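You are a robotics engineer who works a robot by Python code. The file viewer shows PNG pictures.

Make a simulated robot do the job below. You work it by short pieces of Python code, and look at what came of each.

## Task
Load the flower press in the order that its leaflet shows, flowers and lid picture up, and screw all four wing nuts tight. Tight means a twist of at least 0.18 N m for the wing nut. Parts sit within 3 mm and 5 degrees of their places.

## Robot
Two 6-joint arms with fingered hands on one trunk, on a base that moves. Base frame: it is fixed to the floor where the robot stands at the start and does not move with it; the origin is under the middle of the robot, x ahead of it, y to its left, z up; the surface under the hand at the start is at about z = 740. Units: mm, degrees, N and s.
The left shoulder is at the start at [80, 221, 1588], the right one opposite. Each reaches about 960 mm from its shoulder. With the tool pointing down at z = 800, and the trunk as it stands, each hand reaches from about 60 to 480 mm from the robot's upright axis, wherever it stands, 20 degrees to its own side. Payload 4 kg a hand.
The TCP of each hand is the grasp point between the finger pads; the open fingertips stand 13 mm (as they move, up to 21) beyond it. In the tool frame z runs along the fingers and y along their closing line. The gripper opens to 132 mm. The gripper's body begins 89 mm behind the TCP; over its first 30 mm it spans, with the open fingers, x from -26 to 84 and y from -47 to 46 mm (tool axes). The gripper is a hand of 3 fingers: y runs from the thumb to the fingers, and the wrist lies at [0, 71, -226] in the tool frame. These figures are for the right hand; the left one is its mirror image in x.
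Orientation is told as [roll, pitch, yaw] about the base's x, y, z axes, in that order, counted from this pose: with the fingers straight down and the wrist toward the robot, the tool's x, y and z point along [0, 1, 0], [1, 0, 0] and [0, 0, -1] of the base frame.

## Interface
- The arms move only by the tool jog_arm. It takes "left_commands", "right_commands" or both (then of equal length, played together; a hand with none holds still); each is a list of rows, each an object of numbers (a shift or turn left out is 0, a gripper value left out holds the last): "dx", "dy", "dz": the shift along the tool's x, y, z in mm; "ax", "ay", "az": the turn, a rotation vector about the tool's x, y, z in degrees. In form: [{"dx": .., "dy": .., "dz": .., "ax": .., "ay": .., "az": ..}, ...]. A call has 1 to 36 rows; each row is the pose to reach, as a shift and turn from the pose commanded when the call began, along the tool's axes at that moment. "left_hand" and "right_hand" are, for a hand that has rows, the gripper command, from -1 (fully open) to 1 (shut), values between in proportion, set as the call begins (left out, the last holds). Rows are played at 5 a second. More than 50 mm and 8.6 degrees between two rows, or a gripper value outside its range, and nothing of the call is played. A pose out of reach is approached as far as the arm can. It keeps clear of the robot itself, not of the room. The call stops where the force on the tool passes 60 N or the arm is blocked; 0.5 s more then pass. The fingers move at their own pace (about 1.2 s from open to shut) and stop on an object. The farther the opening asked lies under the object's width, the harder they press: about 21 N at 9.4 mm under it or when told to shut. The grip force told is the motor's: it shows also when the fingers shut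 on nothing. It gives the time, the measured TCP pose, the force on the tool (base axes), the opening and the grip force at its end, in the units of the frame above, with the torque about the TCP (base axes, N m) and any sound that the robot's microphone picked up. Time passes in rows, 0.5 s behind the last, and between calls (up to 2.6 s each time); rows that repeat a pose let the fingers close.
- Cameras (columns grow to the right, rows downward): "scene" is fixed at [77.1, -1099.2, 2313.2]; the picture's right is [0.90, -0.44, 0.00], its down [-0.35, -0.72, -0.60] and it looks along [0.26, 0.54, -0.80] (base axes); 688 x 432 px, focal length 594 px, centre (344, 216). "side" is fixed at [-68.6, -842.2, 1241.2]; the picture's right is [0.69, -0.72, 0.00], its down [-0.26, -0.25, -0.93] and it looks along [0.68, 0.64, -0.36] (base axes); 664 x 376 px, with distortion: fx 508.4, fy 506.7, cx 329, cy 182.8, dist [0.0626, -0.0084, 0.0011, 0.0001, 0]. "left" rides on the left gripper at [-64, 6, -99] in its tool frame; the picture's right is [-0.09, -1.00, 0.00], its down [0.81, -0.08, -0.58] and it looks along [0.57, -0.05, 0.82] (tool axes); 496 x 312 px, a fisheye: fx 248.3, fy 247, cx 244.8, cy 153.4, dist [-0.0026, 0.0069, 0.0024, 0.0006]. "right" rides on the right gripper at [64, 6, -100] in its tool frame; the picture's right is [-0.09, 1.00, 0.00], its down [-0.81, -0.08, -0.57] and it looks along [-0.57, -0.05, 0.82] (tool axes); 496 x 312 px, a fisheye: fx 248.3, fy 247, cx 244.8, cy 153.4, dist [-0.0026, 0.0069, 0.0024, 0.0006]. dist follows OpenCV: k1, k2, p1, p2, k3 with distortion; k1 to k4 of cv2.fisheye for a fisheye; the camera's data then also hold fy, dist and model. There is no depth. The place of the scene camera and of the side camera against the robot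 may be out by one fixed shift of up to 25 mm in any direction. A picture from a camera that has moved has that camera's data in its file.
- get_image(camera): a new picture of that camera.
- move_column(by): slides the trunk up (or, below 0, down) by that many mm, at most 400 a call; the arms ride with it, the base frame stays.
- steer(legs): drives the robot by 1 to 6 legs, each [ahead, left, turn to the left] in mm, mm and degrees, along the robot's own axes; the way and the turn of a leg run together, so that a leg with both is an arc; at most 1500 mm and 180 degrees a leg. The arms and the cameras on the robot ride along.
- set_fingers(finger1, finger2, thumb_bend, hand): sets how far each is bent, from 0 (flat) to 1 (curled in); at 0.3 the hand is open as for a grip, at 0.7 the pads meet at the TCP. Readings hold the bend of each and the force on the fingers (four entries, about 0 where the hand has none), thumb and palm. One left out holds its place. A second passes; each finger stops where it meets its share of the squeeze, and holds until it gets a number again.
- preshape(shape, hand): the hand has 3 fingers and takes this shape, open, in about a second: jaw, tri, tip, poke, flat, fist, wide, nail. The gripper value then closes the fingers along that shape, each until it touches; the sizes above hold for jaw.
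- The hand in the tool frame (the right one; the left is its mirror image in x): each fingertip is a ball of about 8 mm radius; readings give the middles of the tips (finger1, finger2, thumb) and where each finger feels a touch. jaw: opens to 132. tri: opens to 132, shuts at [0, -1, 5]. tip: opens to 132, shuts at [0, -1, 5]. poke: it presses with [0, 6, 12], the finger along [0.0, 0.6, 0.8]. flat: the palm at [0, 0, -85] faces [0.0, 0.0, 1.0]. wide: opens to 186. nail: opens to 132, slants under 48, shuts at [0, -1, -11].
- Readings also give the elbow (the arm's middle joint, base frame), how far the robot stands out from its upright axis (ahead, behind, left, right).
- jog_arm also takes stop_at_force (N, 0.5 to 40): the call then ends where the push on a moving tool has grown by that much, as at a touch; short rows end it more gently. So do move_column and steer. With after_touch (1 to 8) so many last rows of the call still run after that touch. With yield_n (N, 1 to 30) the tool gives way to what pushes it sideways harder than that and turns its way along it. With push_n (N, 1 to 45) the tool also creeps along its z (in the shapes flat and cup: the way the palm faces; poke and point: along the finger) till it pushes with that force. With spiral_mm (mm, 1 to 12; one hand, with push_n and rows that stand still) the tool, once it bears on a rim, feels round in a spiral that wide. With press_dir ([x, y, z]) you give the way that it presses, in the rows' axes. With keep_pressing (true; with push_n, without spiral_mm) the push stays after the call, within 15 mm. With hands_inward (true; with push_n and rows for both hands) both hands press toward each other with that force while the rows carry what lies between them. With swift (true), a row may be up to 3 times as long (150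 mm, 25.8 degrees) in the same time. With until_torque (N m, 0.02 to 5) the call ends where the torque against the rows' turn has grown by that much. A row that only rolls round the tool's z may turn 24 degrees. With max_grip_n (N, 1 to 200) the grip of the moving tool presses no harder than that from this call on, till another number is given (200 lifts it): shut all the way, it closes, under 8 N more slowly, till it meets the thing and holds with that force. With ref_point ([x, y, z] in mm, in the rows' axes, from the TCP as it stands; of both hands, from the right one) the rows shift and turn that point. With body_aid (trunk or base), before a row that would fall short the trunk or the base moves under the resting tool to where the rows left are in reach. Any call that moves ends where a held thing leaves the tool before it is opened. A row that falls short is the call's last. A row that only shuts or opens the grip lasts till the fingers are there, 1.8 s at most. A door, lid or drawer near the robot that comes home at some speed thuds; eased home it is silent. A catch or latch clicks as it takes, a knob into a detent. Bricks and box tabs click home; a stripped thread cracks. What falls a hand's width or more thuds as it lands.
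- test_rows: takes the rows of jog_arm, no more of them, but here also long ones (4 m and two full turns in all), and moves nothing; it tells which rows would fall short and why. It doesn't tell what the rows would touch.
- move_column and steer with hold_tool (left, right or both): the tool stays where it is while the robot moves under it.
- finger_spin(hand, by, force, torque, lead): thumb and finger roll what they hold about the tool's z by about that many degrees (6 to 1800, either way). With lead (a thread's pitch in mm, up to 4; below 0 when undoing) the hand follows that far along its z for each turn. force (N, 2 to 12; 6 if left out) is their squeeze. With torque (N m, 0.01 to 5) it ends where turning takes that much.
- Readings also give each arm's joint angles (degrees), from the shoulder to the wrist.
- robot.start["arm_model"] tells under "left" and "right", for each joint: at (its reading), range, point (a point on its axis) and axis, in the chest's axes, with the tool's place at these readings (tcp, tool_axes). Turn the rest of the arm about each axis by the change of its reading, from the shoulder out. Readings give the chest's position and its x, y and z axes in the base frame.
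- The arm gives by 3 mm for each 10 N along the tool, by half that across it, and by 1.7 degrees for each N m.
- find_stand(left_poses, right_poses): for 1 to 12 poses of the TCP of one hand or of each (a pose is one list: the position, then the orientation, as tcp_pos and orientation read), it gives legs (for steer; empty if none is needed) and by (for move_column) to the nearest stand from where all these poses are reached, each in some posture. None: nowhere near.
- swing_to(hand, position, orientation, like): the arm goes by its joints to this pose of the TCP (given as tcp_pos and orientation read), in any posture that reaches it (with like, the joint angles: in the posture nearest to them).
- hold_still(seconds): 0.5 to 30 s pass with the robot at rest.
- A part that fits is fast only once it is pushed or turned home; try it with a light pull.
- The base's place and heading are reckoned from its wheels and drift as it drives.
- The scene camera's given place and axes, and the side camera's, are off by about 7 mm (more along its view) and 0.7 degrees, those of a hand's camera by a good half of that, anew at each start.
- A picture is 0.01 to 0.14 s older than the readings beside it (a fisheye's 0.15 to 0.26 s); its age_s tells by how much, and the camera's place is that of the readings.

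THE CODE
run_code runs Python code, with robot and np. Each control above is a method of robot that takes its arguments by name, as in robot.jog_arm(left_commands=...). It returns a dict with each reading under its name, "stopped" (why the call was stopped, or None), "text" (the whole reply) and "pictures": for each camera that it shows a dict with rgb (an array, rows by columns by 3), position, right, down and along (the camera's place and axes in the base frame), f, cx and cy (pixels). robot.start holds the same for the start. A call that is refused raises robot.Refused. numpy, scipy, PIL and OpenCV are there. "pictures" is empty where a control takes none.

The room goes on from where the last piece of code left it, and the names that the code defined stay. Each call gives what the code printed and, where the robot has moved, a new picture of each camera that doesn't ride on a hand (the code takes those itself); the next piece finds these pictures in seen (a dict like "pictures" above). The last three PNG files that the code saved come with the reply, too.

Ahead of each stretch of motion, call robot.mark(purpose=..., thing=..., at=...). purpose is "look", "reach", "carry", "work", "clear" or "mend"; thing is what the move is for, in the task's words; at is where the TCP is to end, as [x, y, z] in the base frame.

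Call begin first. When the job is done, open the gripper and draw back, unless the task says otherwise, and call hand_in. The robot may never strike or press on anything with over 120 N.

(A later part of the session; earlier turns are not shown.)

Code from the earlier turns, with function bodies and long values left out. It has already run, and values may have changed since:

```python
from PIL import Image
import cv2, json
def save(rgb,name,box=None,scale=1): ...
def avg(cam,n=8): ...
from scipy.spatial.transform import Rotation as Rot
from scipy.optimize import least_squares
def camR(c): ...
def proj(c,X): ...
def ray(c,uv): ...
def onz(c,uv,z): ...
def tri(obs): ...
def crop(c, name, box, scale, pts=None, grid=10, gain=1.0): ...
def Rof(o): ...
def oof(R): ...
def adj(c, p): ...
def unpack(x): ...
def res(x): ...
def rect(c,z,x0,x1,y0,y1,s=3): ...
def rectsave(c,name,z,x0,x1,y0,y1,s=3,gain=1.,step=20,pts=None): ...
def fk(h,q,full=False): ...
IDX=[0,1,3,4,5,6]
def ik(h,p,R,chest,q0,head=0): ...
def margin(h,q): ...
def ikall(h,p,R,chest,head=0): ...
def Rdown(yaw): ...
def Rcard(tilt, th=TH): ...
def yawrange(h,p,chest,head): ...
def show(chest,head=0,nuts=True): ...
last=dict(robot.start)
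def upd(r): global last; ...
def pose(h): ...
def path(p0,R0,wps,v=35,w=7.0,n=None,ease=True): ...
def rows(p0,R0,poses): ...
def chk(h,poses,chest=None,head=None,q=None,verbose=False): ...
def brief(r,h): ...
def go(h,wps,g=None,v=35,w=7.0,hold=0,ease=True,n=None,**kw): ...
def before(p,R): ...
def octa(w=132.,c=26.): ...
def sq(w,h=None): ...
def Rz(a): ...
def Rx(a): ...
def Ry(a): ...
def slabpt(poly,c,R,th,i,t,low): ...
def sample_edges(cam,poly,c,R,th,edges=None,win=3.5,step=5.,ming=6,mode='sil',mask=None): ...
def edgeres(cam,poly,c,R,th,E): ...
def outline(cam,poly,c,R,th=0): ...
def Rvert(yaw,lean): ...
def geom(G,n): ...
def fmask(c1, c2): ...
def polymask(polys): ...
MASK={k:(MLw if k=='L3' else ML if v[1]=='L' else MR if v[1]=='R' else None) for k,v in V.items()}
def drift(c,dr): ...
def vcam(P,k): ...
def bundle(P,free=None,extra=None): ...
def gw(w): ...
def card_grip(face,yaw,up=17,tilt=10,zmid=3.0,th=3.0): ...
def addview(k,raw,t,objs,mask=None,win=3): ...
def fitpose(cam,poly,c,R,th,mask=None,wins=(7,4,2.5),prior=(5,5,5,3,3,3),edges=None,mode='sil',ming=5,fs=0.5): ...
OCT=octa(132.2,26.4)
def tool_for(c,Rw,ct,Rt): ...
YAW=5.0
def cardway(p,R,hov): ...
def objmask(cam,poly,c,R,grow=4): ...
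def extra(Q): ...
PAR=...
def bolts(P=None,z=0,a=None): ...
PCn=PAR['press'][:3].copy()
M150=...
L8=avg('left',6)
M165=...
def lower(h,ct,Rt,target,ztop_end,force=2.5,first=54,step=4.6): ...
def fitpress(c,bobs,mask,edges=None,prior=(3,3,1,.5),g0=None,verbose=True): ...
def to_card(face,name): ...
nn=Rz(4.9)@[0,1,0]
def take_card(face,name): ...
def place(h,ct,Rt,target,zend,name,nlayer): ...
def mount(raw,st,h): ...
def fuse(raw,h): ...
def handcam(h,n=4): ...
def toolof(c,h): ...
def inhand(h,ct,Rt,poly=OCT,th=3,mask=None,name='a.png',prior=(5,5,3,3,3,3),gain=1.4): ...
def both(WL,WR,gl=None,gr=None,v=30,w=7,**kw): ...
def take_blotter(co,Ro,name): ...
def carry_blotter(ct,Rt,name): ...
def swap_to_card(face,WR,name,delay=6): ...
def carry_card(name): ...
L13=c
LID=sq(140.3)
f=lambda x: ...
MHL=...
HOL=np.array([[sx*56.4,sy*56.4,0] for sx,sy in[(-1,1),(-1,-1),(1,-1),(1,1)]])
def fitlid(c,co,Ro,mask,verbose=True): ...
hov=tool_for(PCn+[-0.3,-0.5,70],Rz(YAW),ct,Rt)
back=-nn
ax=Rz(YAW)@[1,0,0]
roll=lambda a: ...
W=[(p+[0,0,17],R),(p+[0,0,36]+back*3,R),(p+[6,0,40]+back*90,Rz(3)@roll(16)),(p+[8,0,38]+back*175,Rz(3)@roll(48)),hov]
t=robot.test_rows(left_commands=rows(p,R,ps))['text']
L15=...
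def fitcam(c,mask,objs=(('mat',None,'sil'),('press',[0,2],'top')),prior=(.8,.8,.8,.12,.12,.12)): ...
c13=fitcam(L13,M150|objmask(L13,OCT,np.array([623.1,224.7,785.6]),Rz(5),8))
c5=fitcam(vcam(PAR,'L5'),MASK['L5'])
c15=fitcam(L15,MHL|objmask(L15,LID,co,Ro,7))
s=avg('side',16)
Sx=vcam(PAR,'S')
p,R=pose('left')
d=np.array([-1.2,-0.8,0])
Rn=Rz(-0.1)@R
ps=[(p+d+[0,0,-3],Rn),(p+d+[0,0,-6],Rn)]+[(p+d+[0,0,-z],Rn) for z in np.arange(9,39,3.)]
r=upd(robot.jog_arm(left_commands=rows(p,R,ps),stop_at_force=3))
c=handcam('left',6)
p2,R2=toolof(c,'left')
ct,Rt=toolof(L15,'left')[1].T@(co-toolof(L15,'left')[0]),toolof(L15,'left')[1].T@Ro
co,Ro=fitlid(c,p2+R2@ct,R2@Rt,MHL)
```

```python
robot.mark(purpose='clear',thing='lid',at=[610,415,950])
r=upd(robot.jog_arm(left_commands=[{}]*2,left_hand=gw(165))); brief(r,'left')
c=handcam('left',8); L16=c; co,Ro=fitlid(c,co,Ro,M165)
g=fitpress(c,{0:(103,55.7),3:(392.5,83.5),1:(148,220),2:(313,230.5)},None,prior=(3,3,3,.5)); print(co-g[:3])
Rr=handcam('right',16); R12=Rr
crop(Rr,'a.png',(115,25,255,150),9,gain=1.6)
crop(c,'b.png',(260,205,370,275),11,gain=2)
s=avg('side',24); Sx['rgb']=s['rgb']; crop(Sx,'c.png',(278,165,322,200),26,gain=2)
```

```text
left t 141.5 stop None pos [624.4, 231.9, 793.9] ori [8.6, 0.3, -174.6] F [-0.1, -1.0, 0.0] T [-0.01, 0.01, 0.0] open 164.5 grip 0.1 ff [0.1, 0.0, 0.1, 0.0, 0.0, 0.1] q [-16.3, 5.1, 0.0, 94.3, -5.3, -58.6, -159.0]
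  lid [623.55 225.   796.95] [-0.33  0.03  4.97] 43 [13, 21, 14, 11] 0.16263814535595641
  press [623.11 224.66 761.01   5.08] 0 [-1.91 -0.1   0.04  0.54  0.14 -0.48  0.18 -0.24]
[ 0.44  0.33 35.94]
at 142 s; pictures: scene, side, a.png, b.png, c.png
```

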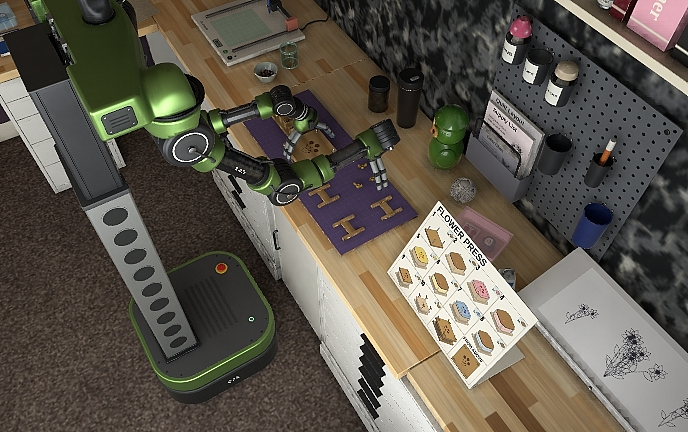

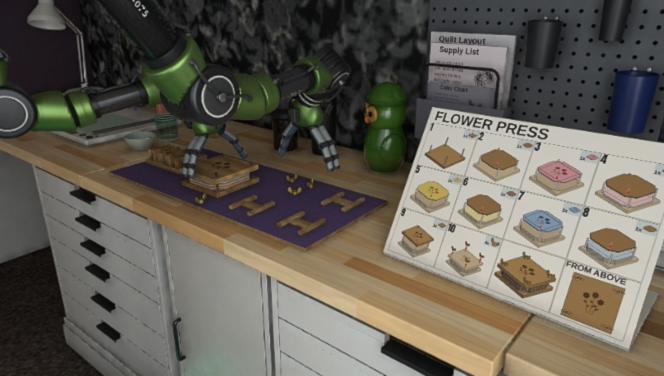

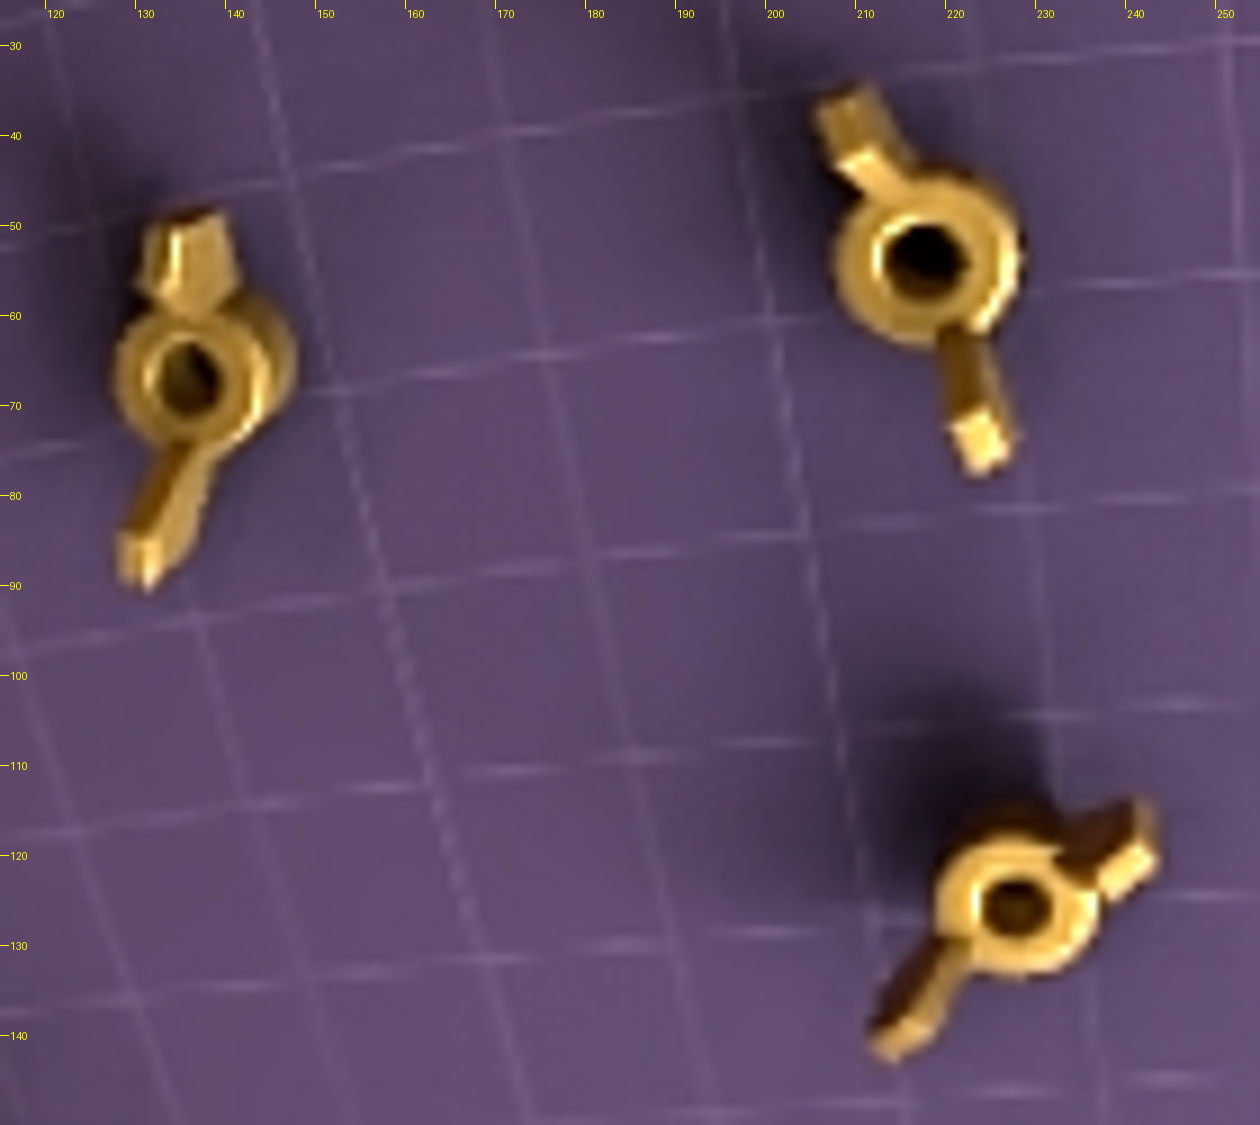

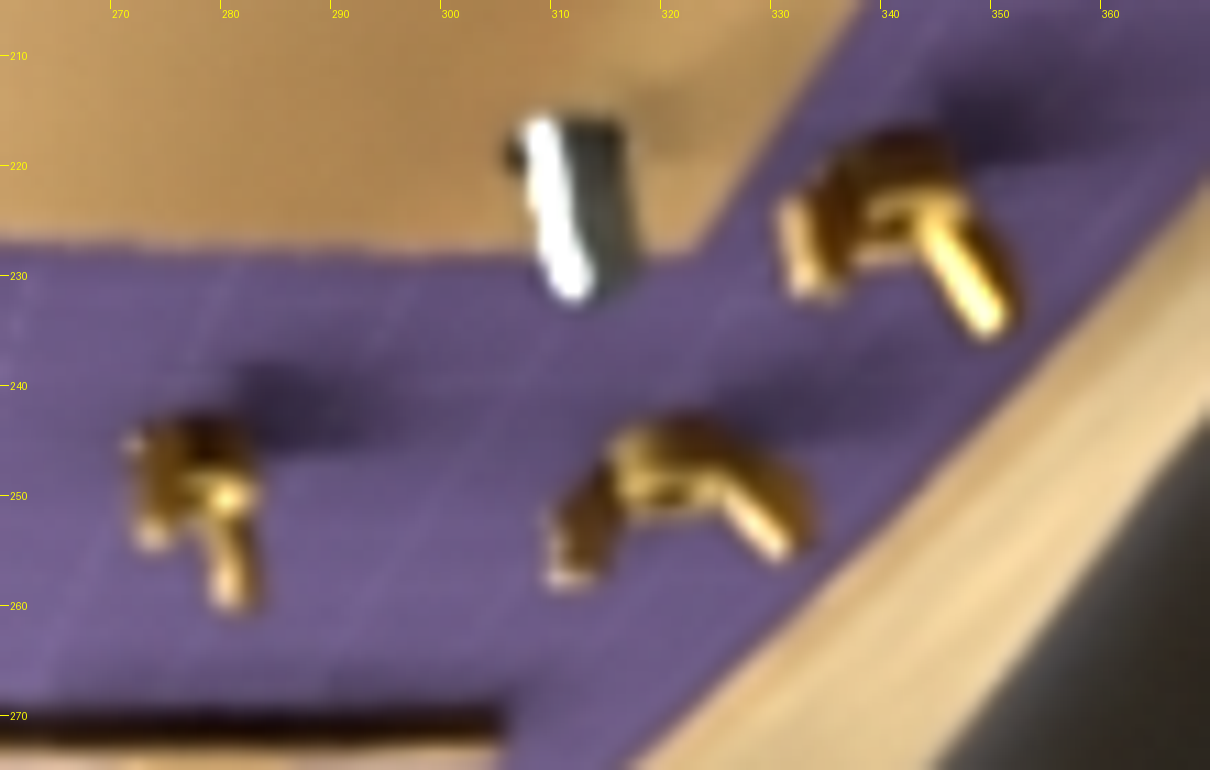

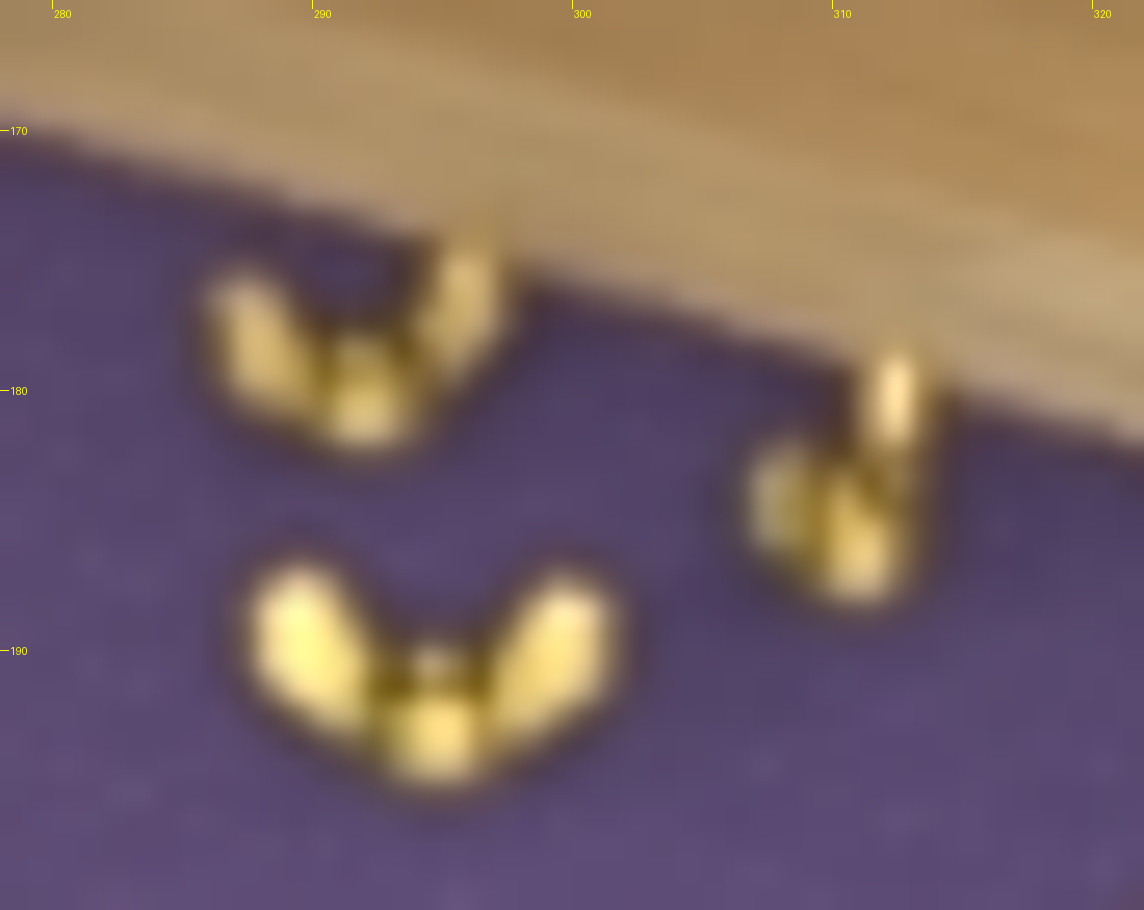

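```python
def nutsil(c,pos,R,dims,box,ss=4):
    rh,hh,tw,r1,z1,r2,z2,r3,z3,z0=dims
    m=np.zeros(((box[3]-box[1])*ss,(box[2]-box[0])*ss),np.uint8)
    a=np.arange(24)*np.pi/12
    parts=[np.vstack([np.c_[rh*np.cos(a),rh*np.sin(a),np.full(24,z)] for z in(0,hh)])]
    w=[(rh-1.5,z0),(rh-1.5,hh),(r1,z1),(r2,z2),(r3,z3)]
    for s in(1,-1): parts.append(np.array([[s*r,t,z] for r,z in w for t in(-tw/2,tw/2)]))
    for q in parts:
        uv=((proj(c,pos+q@R.T)-box[:2])*ss-0.5).astype(np.float32)
        cv2.fillConvexPoly(m,np.round(cv2.convexHull(uv)*16).astype(np.int32),255,cv2.LINE_AA,4)
    return cv2.GaussianBlur(cv2.resize(m.astype(np.float32)/255,None,fx=1/ss,fy=1/ss,interpolation=cv2.INTER_AREA),(0,0),0.8)
def gold(c,box):
    im=np.asarray(c['rgb'],float)[box[1]:box[3],box[0]:box[2]]; v=(im[...,1]-im[...,2])/(im[...,1]+im[...,2]+12)
    return np.clip((v+0.06)/0.24,0,1)
NUT={'n1':[705,31,-52],'n2':[765.5,36,18],'n3':[759,99,-8],'n4':[517,153,-2]}
L8c=adj(L8,PAR['L'])
views={'R12':(R12,['n1','n2','n3']),'R3':(vcam(PAR,'R3'),['n1','n2','n3']),'L16':(L16,['n1','n2','n3']),'L1':(vcam(PAR,'L1'),['n1','n2','n3','n4']),'L13':(L13,['n1','n2','n3']),'S':(Sx,['n1']),'L2':(vcam(PAR,'L2'),['n4','n3']),'R3b':(vcam(PAR,'R3'),['n4'])}
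D0=np.array([7,8.5,3.5,11.5,20,16,17,15,9,2.5]); ZM=749.4
items=[]
for k,(c,ns) in views.items():
    for n in ns:
        uv=proj(c,[NUT[n][0],NUT[n][1],ZM+9])[0]; s=int(22*c['f']/np.linalg.norm(c['position']-[*NUT[n][:2],ZM]))+2
        box=np.array([int(uv[0])-s,int(uv[1])-s,int(uv[0])+s,int(uv[1])+s]); box=np.clip(box,0,[495,311,495,311]); items.append((k,c,n,box,gold(c,box)))
vk=list(views); nk=list(NUT)
def fn(x,show=False):
    d=x[:10]; r=[(d-D0)/3]; ims=[]
    for k,c,n,box,gd in items:
        q=x[10+3*nk.index(n):][:3]; sh=x[22+2*vk.index(k):][:2]
        m=nutsil(c,np.r_[q[:2],ZM],Rz(q[2]),d,box+np.r_[sh,sh]*0 if False else box) if False else nutsil(dict(c,cx=c['cx']+sh[0],cy=c['cy']+sh[1]),np.r_[q[:2],ZM],Rz(q[2]),d,box)
        r.append((m-gd).ravel()); ims.append(cv2.resize(np.dstack([m,gd,gd]).astype(np.float32),(150,150),interpolation=cv2.INTER_NEAREST))
    if show:
        while len(ims)%7: ims.append(ims[0]*0)
        Image.fromarray((np.vstack([np.hstack(ims[i:i+7]) for i in range(0,len(ims),7)])*255).astype(np.uint8)).save('a.png')
    return np.concatenate(r+[x[22:]/1.0])
def jac(f,x,h): 
    return np.array([(f(x+np.eye(len(x))[i]*h[i])-f(x-np.eye(len(x))[i]*h[i]))/(2*h[i]) for i in range(len(x))]).T
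x=np.r_[D0,np.ravel([NUT[n] for n in nk]),np.zeros(2*len(vk))]; hh=np.r_[np.full(10,.4),np.tile([.5,.5,3],4),np.full(2*len(vk),.4)]
x=least_squares(fn,x,jac=lambda x:jac(fn,x,hh),loss='soft_l1',f_scale=0.3,max_nfev=20).x
fn(x,True); DN=x[:10]; print(DN); NUT={n:x[10+3*i:13+3*i] for i,n in enumerate(nk)}; print(NUT,x[22:])
PAR['press']=np.array([623.8,225.0,761.0,5.0])
def yawrange2(h,p,chest,head):
    s=-90; out=[]
    for sgn in(-1,1):
        q,e=ik(h,p,Rdown(s),chest,[0,30,0,70,40,-90,90] if h=='right' else [0,30,0,70,-40,-90,-90],head); y=s
        while e<1 and margin(h,q)>1.5 and q[3]>8 and abs(y-s)<330:
            y+=sgn*10; q,e=ik(h,p,Rdown(y),chest,q,head)
        out.append(y-sgn*10)
    return out
for z in(1290,1330,1370,1410,1450,1490):
    print(z,{h:[yawrange2(h,b+[0,0,56],np.array([83,113,z]),4.8) for b in bolts()] for h in('left','right')})
```

```text
[ 7.55  6.54  3.4  10.5  15.98 15.95 15.09 15.18  7.26 -0.45]
{'n1': array([706.96,  30.67, -50.62]), 'n2': array([766.96,  36.19,  20.53]), 'n3': array([761.49, 100.82, -15.13]), 'n4': array([518.63, 156.08,   9.85])} [-1.27  2.58 -1.31  0.32 -0.46  1.12  0.23 -0.52 -1.35  1.23 -0.38 -0.49 -0.02 -0.23 -0.84  0.11]
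1290 {'left': [[-80, -100], [-80, -100], [-80, -100], [-170, -90]], 'right': [[-120, -40], [-130, -60], [-140, -50], [-130, -20]]}
1330 {'left': [[-80, -100], [-80, -100], [-180, -80], [-170, -80]], 'right': [[-120, -30], [-130, -50], [-140, -40], [-130, -40]]}
1370 {'left': [[-180, -90], [-80, -100], [-180, -60], [-170, -70]], 'right': [[-120, -20], [-130, -40], [-140, 0], [-130, -50]]}
1410 {'left': [[-180, -80], [-190, -90], [-190, -70], [-170, -40]], 'right': [[-120, 20], [-130, -30], [-140, -30], [-130, -70]]}
1450 {'left': [[-180, -70], [-190, -70], [-90, -90], [-170, -50]], 'right': [[-120, 0], [-130, -10], [-140, -60], [-130, -90]]}
1490 {'left': [[-180, -50], [-190, 150], [-80, -100], [-180, -80]], 'right': [[-130, -30], [-140, 200], [-140, -80], [-80, -100]]}
at 142 s; pictures: a.png
```

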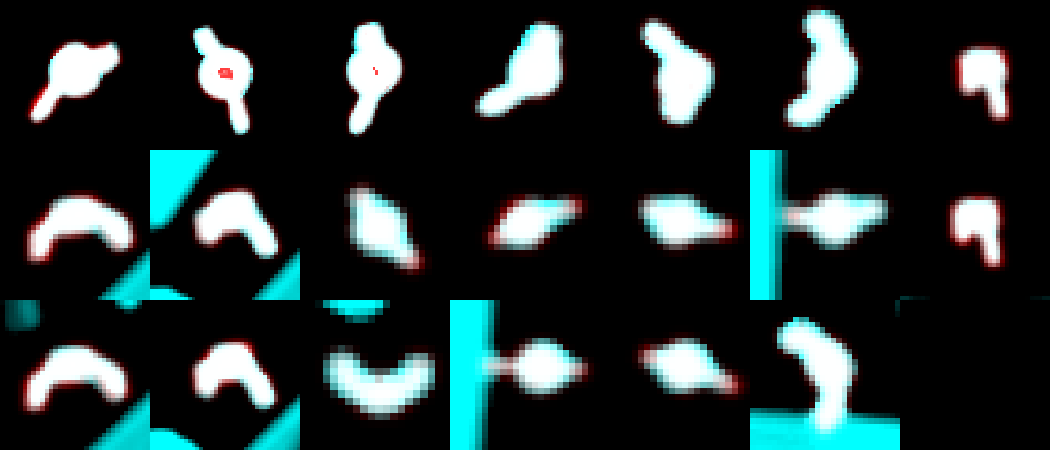

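```python
def Rnut(yaw,lean=0): return Rdown(yaw)@Rx(-lean)
print(Rnut(0,10), Rnut(0,10)@[0,71,-226])
def yawrange3(h,p,chest,head,lean):
    s=-120 if h=='right' else -160; out=[]
    for sgn in(-1,1):
        q,e=ik(h,p,Rnut(s,lean),chest,[0,30,0,70,35,-70,140] if h=='right' else [0,30,0,70,-20,-70,-150],head); y=s
        while e<1 and margin(h,q)>1.5 and q[3]>12 and abs(y-s)<360:
            y+=sgn*10; q,e=ik(h,p,Rnut(y,lean),chest,q,head)
        out.append(y-sgn*10)
    return out
for lean in(0,6,10):
  for z in(1330,1370,1410,1450):
    print(lean,z,{h:[yawrange3(h,b+[0,0,54],np.array([83,113,z]),4.8,lean) for b in bolts()] for h in('left','right')})
```

```text
[[ 0.    0.98  0.17]
 [ 1.    0.    0.  ]
 [ 0.    0.17 -0.98]] [ 30.68   0.   234.9 ]
0 1330 {'left': [[-180, -100], [-190, -110], [-180, -80], [-170, -80]], 'right': [[-120, -30], [-130, -50], [-140, -30], [-130, -40]]}
0 1370 {'left': [[-180, -90], [-190, -100], [-180, 150], [-170, -70]], 'right': [[-120, -20], [-130, -40], [-140, 0], [-130, -50]]}
0 1410 {'left': [[-180, -80], [-190, -90], [-190, -70], [-170, -30]], 'right': [[-120, 210], [-130, -30], [-140, -30], [-130, -70]]}
0 1450 {'left': [[-180, -70], [-190, -70], [-190, -100], [-170, -50]], 'right': [[-120, 0], [-130, -10], [-140, -60], [-130, -90]]}
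6 1330 {'left': [[-170, -100], [-190, -110], [-180, -80], [-170, -80]], 'right': [[-120, -30], [-130, -50], [-140, -30], [-130, -20]]}
6 1370 {'left': [[-180, -90], [-190, -100], [-180, -60], [-170, -60]], 'right': [[-120, -10], [-130, -40], [-140, -10], [-130, -40]]}
6 1410 {'left': [[-180, -70], [-190, -80], [-180, 150], [-170, -40]], 'right': [[-120, 10], [-130, -20], [-140, 10], [-130, -70]]}
6 1450 {'left': [[-180, -60], [-190, -60], [-190, -80], [-170, 160]], 'right': [[-120, 210], [-130, 0], [-140, -40], [-130, -110]]}
10 1330 {'left': [[-170, -100], [-190, -100], [-180, -80], [-170, -80]], 'right': [[-120, -30], [-130, -50], [-140, -30], [-130, 200]]}
10 1370 {'left': [[-170, -80], [-190, -90], [-180, -60], [-170, -60]], 'right': [[-120, -10], [-130, -40], [-140, -10], [-130, -30]]}
10 1410 {'left': [[-180, -70], [-190, -80], [-180, 150], [-170, -40]], 'right': [[-120, 20], [-130, -20], [-140, 200], [-130, -70]]}
10 1450 {'left': [[-180, -50], [-190, -50], [-180, -30], [-170, 160]], 'right': [[-120, 210], [-130, 10], [-140, -20], [-110, -130]]}
at 142 s; pictures: none, as the robot has not moved
```

```python
ch=np.array(last['chest position'])
for n,(x_,y_,a) in NUT.items():
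    for h in('right','left'):
        for k in(-1,0,1):
            yw=a-90+180*k
            qs=[q for q in ikall(h,[x_,y_,763],Rdown(yw),ch,4.8) if margin(h,q)>0 and q[5]<0]
            if qs: print(n,h,round(yw),np.round(qs[0][IDX]))
LP2=(np.array([600,500,880.]),Rdown(-140))
p,R=pose('left'); WL=[(p+[0,0,40],R),(np.array([618,320,865.]),Rdown(-165)),LP2]
chk('left',path(p,R,WL))
for z in(1370,1380,1390,1400): print(z,yawrange3('right',bolts()[2]+[0,0,54],np.array([83,113,z]),4.8,0))
```

```text
n1 right -321 [ -12.   51.   16.  -15. -104.  -21.]
n1 right -141 [ -5.  16.  75.  22. -57. 145.]
n1 right 39 [ -12.   51.   16.  -15. -104.  -21.]
n2 right -249 [-15.  43.  30. -41. -77. -80.]
n2 right 111 [-15.  43.  30. -41. -77. -80.]
n3 right -105 [ -8.  37.  42.  39. -64. 105.]
n4 right -260 [ -40.   13.   79.  -35. -114.  -64.]
n4 right -80 [-23.   3.  92.  38. -83. 107.]
n4 right 100 [ -40.   13.   79.  -35. -114.  -64.]
n4 left -260 [-22.   0.  95.  36. -77. 115.]
n4 left 100 [-22.   0.  95.  36. -77. 115.]
left 12 rows; margin 11.6 err 0.0 max step 4.3 end [  11.    9.  105.  -16.  -77. -157.]
1370 [-140, 0]
1380 [-140, -10]
1390 [-140, -20]
1400 [-140, -30]
at 142 s; pictures: none, as the robot has not moved
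```

```python
def gj(w): return float(np.clip(1-2*w/132,-1,1))
def nutgrip(n,k=0):
    x_,y_,a=NUT[n]; R=Rdown(a-90+180*k); return np.array([x_,y_,763.])-R[:,1]*2.3,R
gp,gR=nutgrip('n3')
robot.mark(purpose='reach',thing='first wing nut',at=gp.tolist())
r=upd(robot.preshape(shape='jaw',hand='right'))
r=both(WL,[(gp+[-4,-12,52],gR),(gp+[0,0,32],gR)],gr=gj(18))
print(r['right_fingertips'],r['right_bend'])
c=handcam('right',8); R13=c
def nutpts(pos,R):
    rh,hh,tw,r1,z1,r2,z2,r3,z3,z0=DN; a=np.arange(8)*np.pi/4
    q=[[0,0,hh]]+[[rh*np.cos(t),rh*np.sin(t),hh] for t in a]+[[s*r,0,z] for s in(1,-1) for r,z in((r1,z1),(r2,z2),(r3,z3))]
    return pos+np.array(q)@R.T
crop(c,'a.png',(0,0,496,312),3,gain=1.5,grid=20)
crop(c,'b.png',(180,60,320,190),8,gain=1.8,pts=proj(c,nutpts(np.r_[NUT['n3'][:2],ZM],Rz(NUT['n3'][2]))))
```

```text
left 13 rows; margin 11.9 err 0.0 max step 4.0 end [  11.    9.  105.  -16.  -77. -157.]
right 13 rows; margin 21.6 err 0.0 max step 2.7 end [ -9.  35.  51.  37. -69. 110.]
left t 145.6 stop None pos [601.2, 501.3, 879.2] ori [0.0, 0.0, -139.9] F [0.8, -0.3, 0.0] T [0.0, -0.02, 0.03] open 164.5 grip 0.0 ff [0.0, 0.1, 0.0, 0.0, 0.1, 0.1] q [10.9, 8.2, 0.0, 105.6, -15.8, -76.7, -157.2]
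right t 145.6 stop None pos [762.4, 103.5, 797.1] ori [-0.1, 0.1, -105.4] F [0.6, -0.5, -0.2] T [-0.02, 0.01, 0.0] open 17.7 grip 0.0 ff [0.0, 0.1, 0.0, 0.0, 0.1, 0.0] q [-8.5, 33.8, 0.0, 53.4, 37.1, -69.7, 110.9]
[[12.3, 17.0, 5.3], [-11.2, 17.2, 5.3], [-0.4, -18.1, 3.4]] [0.65, 0.65, 0.65]
at 146 s; pictures: scene, side, a.png, b.png
```

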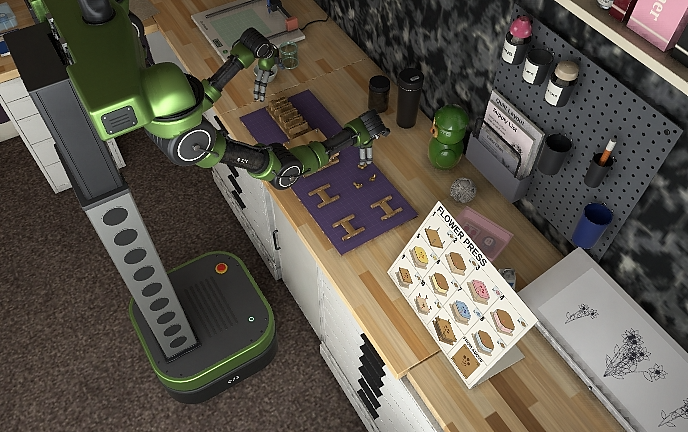

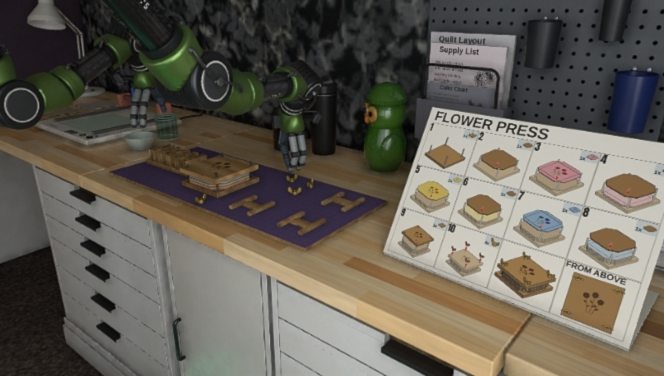

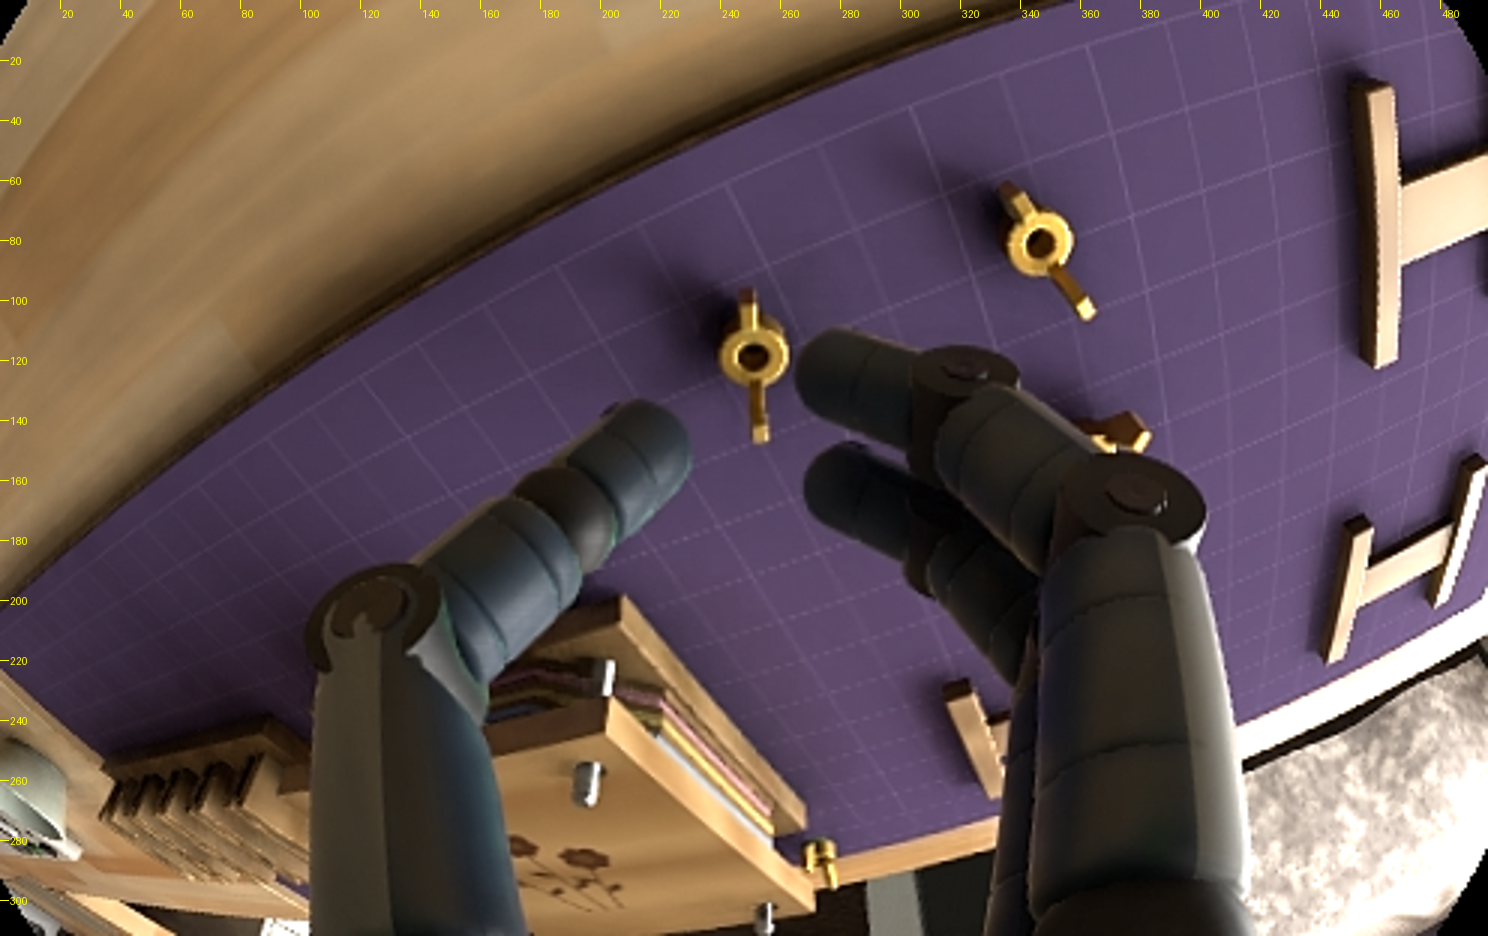

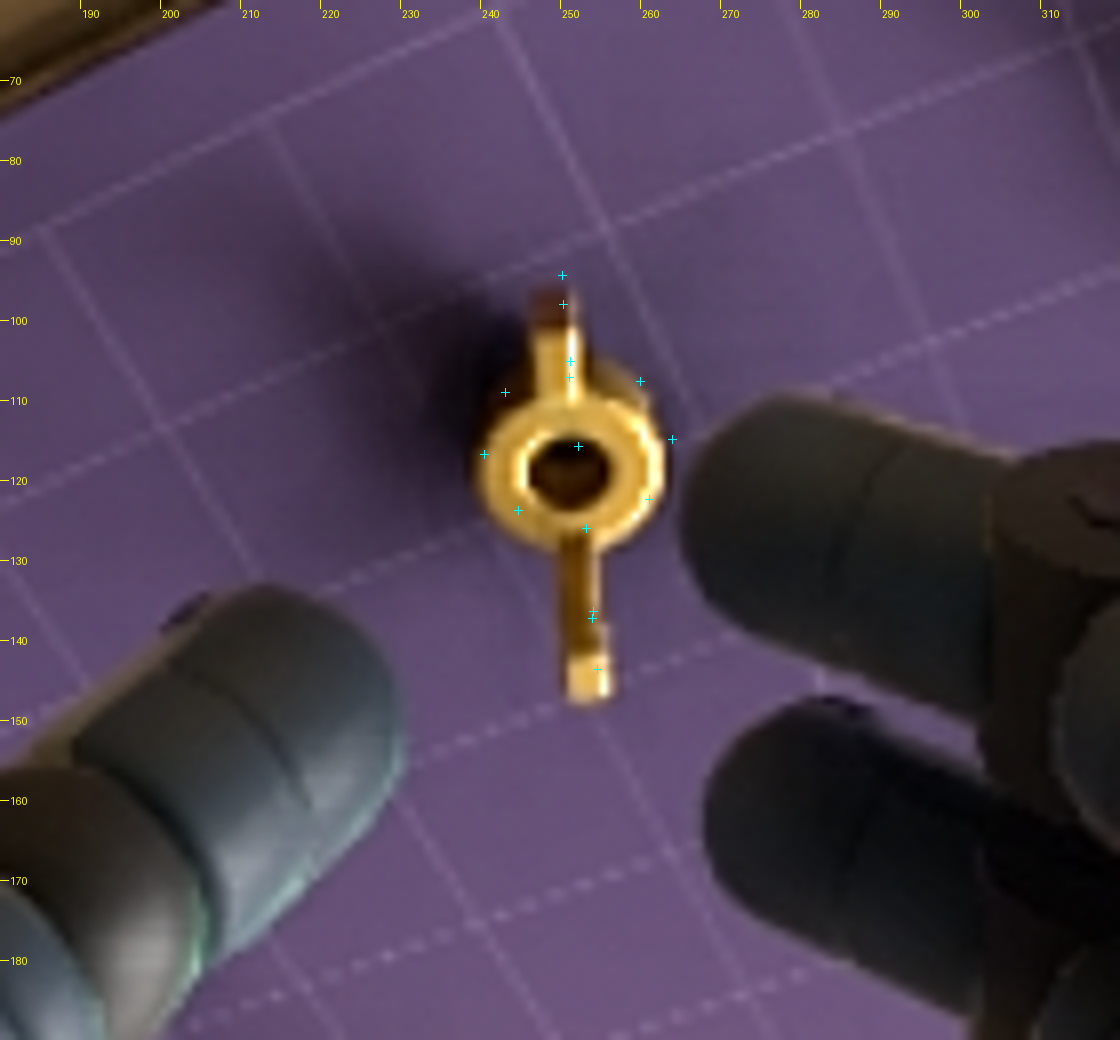

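```python
p,R=toolof(c,'right'); T=np.array(last['right_fingertips'])
print(proj(c,p+T@R.T))
for uv,t in zip([(278.5,124),(280.5,162.7),(216,147.5)],T):
    d=R.T@ray(c,uv)[0]; o=R.T@(c['position']-p); print(t,o+d*(t[2]-o[2])/d[2])
def fitnut(c,pos,yaw,free_tilt=False,mask=None,name=None,zs=1.0,R0=None,box=None):
    R0=Rz(yaw) if R0 is None else R0
    uv=proj(c,np.array(pos)+R0@[0,0,8])[0]; s=int(21*c['f']/np.linalg.norm(c['position']-pos))+2
    box=np.clip(np.array([int(uv[0])-s,int(uv[1])-s,int(uv[0])+s,int(uv[1])+s]),0,[495,311,495,311]); gd=gold(c,box)
    w=np.ones_like(gd) if mask is None else (~mask[box[1]:box[3],box[0]:box[2]]).astype(float)
    ap=lambda x:(np.array(pos)+x[:3],Rot.from_rotvec(np.radians(x[3:])).as_matrix()@R0)
    f=lambda x: np.r_[((nutsil(c,*ap(x),DN,box)-gd)*w).ravel(),x/np.array([6,6,zs,3 if free_tilt else .05,3 if free_tilt else .05,20])]
    x=least_squares(f,np.zeros(6),jac=lambda x:jac(f,x,[.3,.3,.3,2,2,2]),loss='soft_l1',f_scale=0.3,max_nfev=25).x
    q,Rq=ap(x); print('  nut',q,Rot.from_matrix(Rq).as_euler('xyz',degrees=True))
    if name: crop(c,name,tuple(box+[-20,-10,20,10]),10,gain=1.8,pts=proj(c,nutpts(q,Rq)))
    return q,Rq
q,Rq=fitnut(c,np.r_[NUT['n3'][:2],ZM+1.3],NUT['n3'][2],name='a.png',zs=0.2); print('in tool',R.T@(q-p))
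print('hole',onz(c,(251.1,119),ZM+1.3+7),onz(c,(251.1,119),ZM+1.3+8))
# hub height from two views of the hole
print(tri([(c,(251.1,119)),(R12,(136,67.2))]),tri([(c,(346.8,80.8)),(R12,(217.7,54))]))
```

```text
[[280.96 122.02]
 [281.82 160.24]
 [213.61 150.76]]
[12.3 17.   5.3] [11.28 15.76  5.3 ]
[-11.2  17.2   5.3] [-12.82  16.47   5.3 ]
[ -0.4 -18.1   3.4] [  1.49 -16.54   3.4 ]
  nut [760.03 102.1  750.71] [ -0.    -0.   -15.09]
in tool [-2.7   1.99 46.52]
hole [[760.45 102.06 757.7 ]] [[760.94 101.91 758.7 ]]
(array([759.46, 102.4 , 755.79]), [array([-0. ,  0.1]), array([ 0. , -0.1])]) (array([765.88,  36.75, 757.76]), [array([-0.1,  0.5]), array([ 0.2, -0.4])])
at 146 s; pictures: a.png
```

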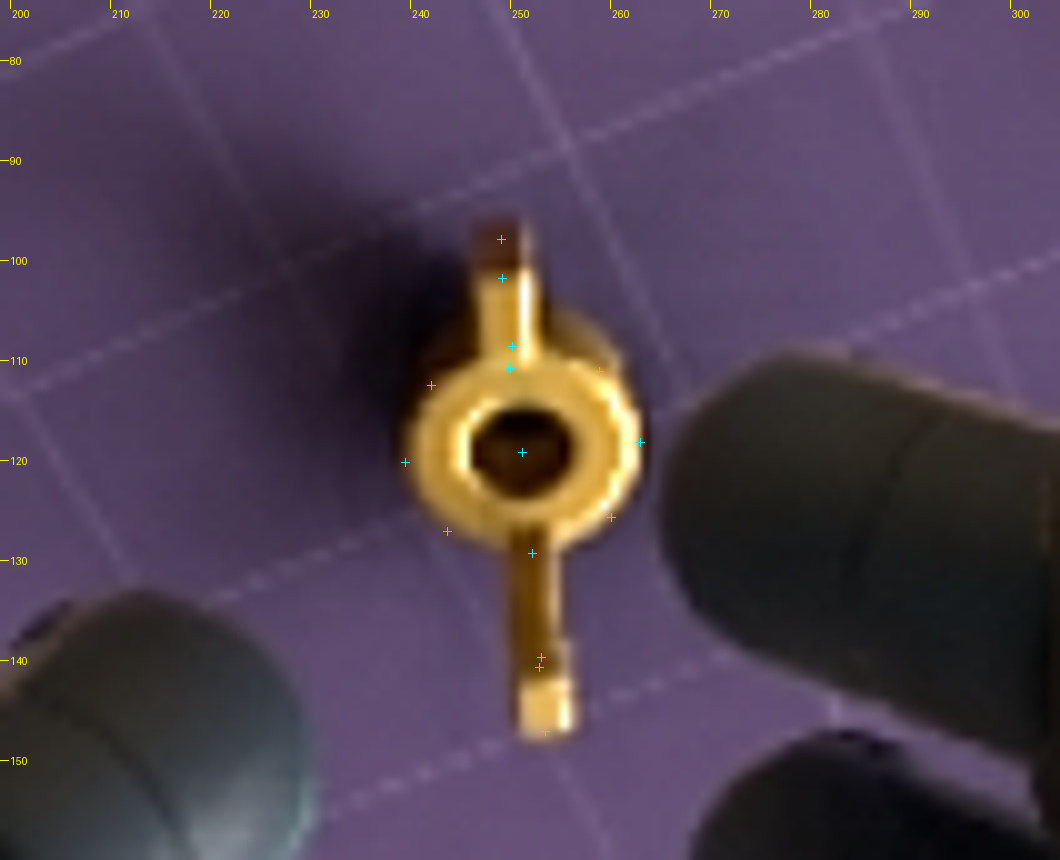

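```python
last['right_tcp_pos']=p.tolist(); last['right_orientation']=oof(R).tolist()
LEAN=3.0
def down_on_nut(h,q,yaw):
    p,R=pose(h); Rg=Rnut(yaw,LEAN); tgt=np.r_[q[:2],ZM+7]-Rg@[-0.2 if h=='right' else 0.2,2.3,5]
    ps=[(np.r_[tgt[:2],p[2]-8],Rg),(np.r_[tgt[:2],p[2]-16],Rg)]+[(np.r_[tgt[:2],z],Rg) for z in np.arange(p[2]-20,758,-3.0)]
    r=upd(robot.jog_arm(**{h+'_commands':rows(p,R,ps)},stop_at_force=1.5)); brief(r,h); print(r.get(h+'_touch'),r[h+'_fingertips'])
    return r
r=down_on_nut('right',q,-15.1-90)
c=handcam('right',6); crop(c,'a.png',(180,80,320,210),8,gain=2)
```

```text
right t 148.2 stop stopped in row 9 (right hand): the force on the tool changed by as much as was asked; the commanded pose now lies on the row's line, as far along as the tool got pos [760.2, 104.9, 763.8] ori [0.2, -2.8, -104.8] F [0.6, -0.8, 0.0] T [0.03, 0.0, 0.01] open 17.9 grip 0.0 ff [0.1, 0.0, 0.1, 0.1, 0.9, 0.0] q [-9.7, 36.2, 0.0, 44.5, 35.4, -64.8, 108.4]
[None, None, [-2.7, -19.2, 15.2]] [[12.3, 17.0, 5.3], [-11.2, 17.2, 5.3], [-0.4, -18.1, 3.4]]
at 148 s; pictures: scene, side, a.png
```

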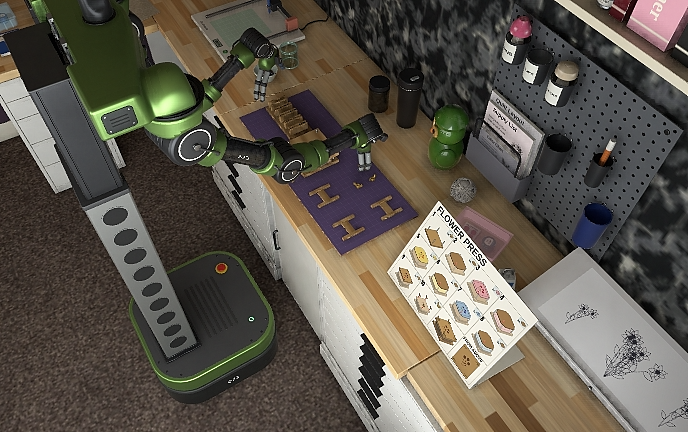

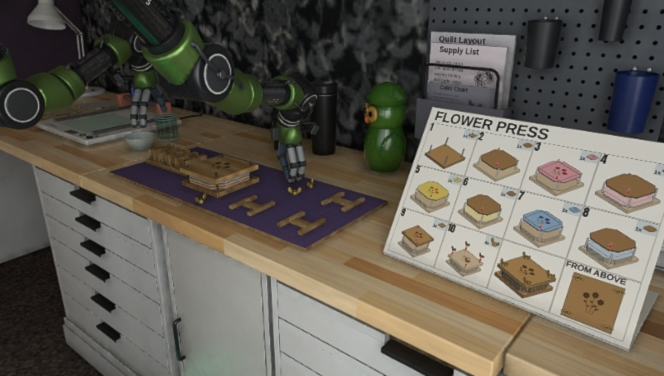

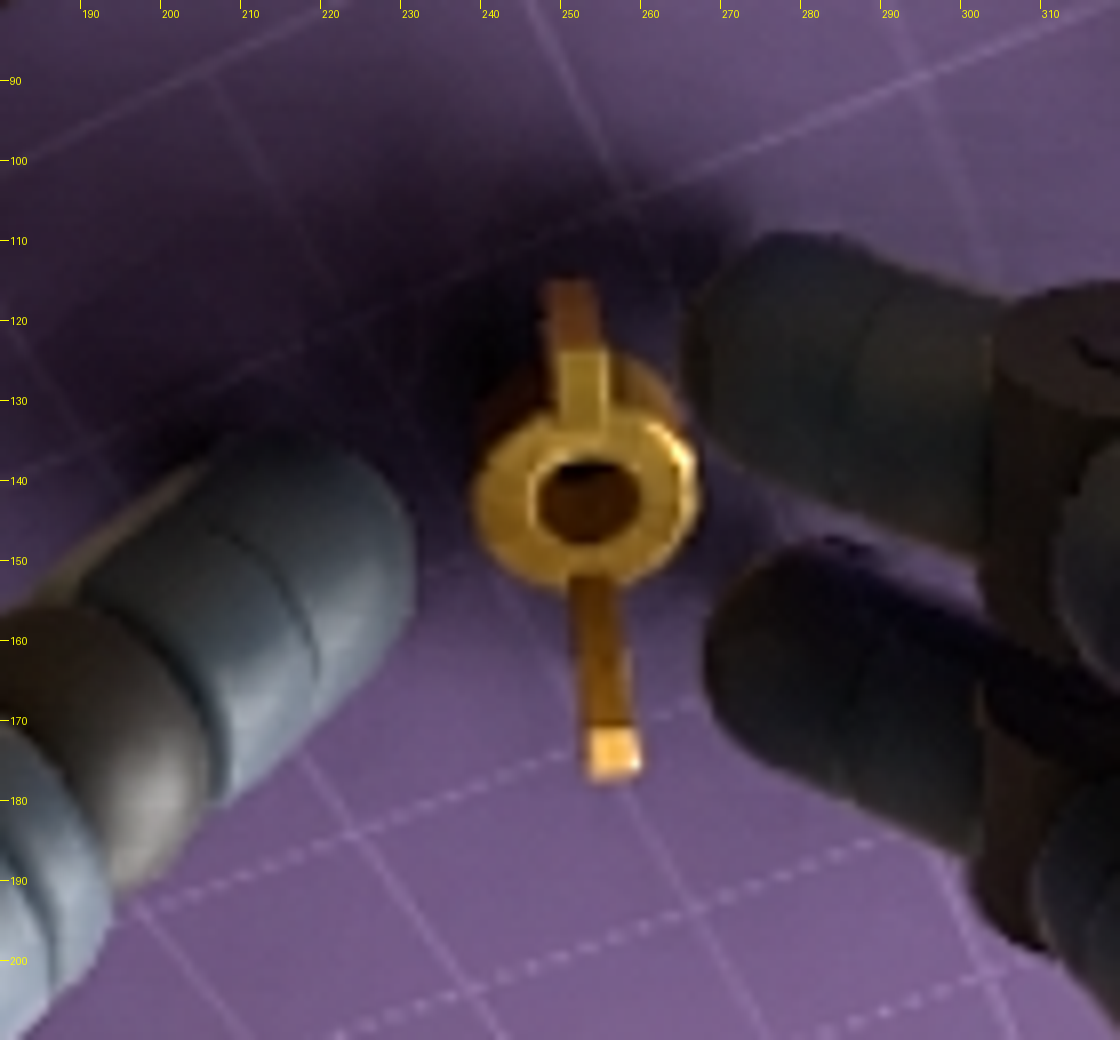

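```python
r=upd(robot.jog_arm(right_commands=[{}]*2,right_hand=1,max_grip_n=8)); brief(r,'right'); print(r.get('right_touch'),r['right_fingertips'])
c=handcam('right',6); crop(c,'a.png',(180,80,320,210),8,gain=2)
p,R=toolof(c,'right'); print(p)
```

```text
right t 149.7 stop None pos [761.1, 105.5, 766.8] ori [0.4, -2.8, -105.0] F [-0.4, 1.5, 4.2] T [0.0, 0.05, 0.0] open 4.9 grip 7.1 ff [1.9, 1.1, 0.0, 0.0, 5.5, 0.1] q [-9.7, 36.3, 0.0, 44.5, 35.3, -64.8, 108.4]
[[9.6, 3.6, 5.3], [-11.1, 2.3, 6.4], [0.2, -3.3, 9.0]] [[11.7, 8.0, 3.8], [-11.5, 8.4, 4.4], [0.0, -6.8, 1.9]]
[761.65 105.34 766.78]
at 150 s; pictures: scene, side, a.png
```

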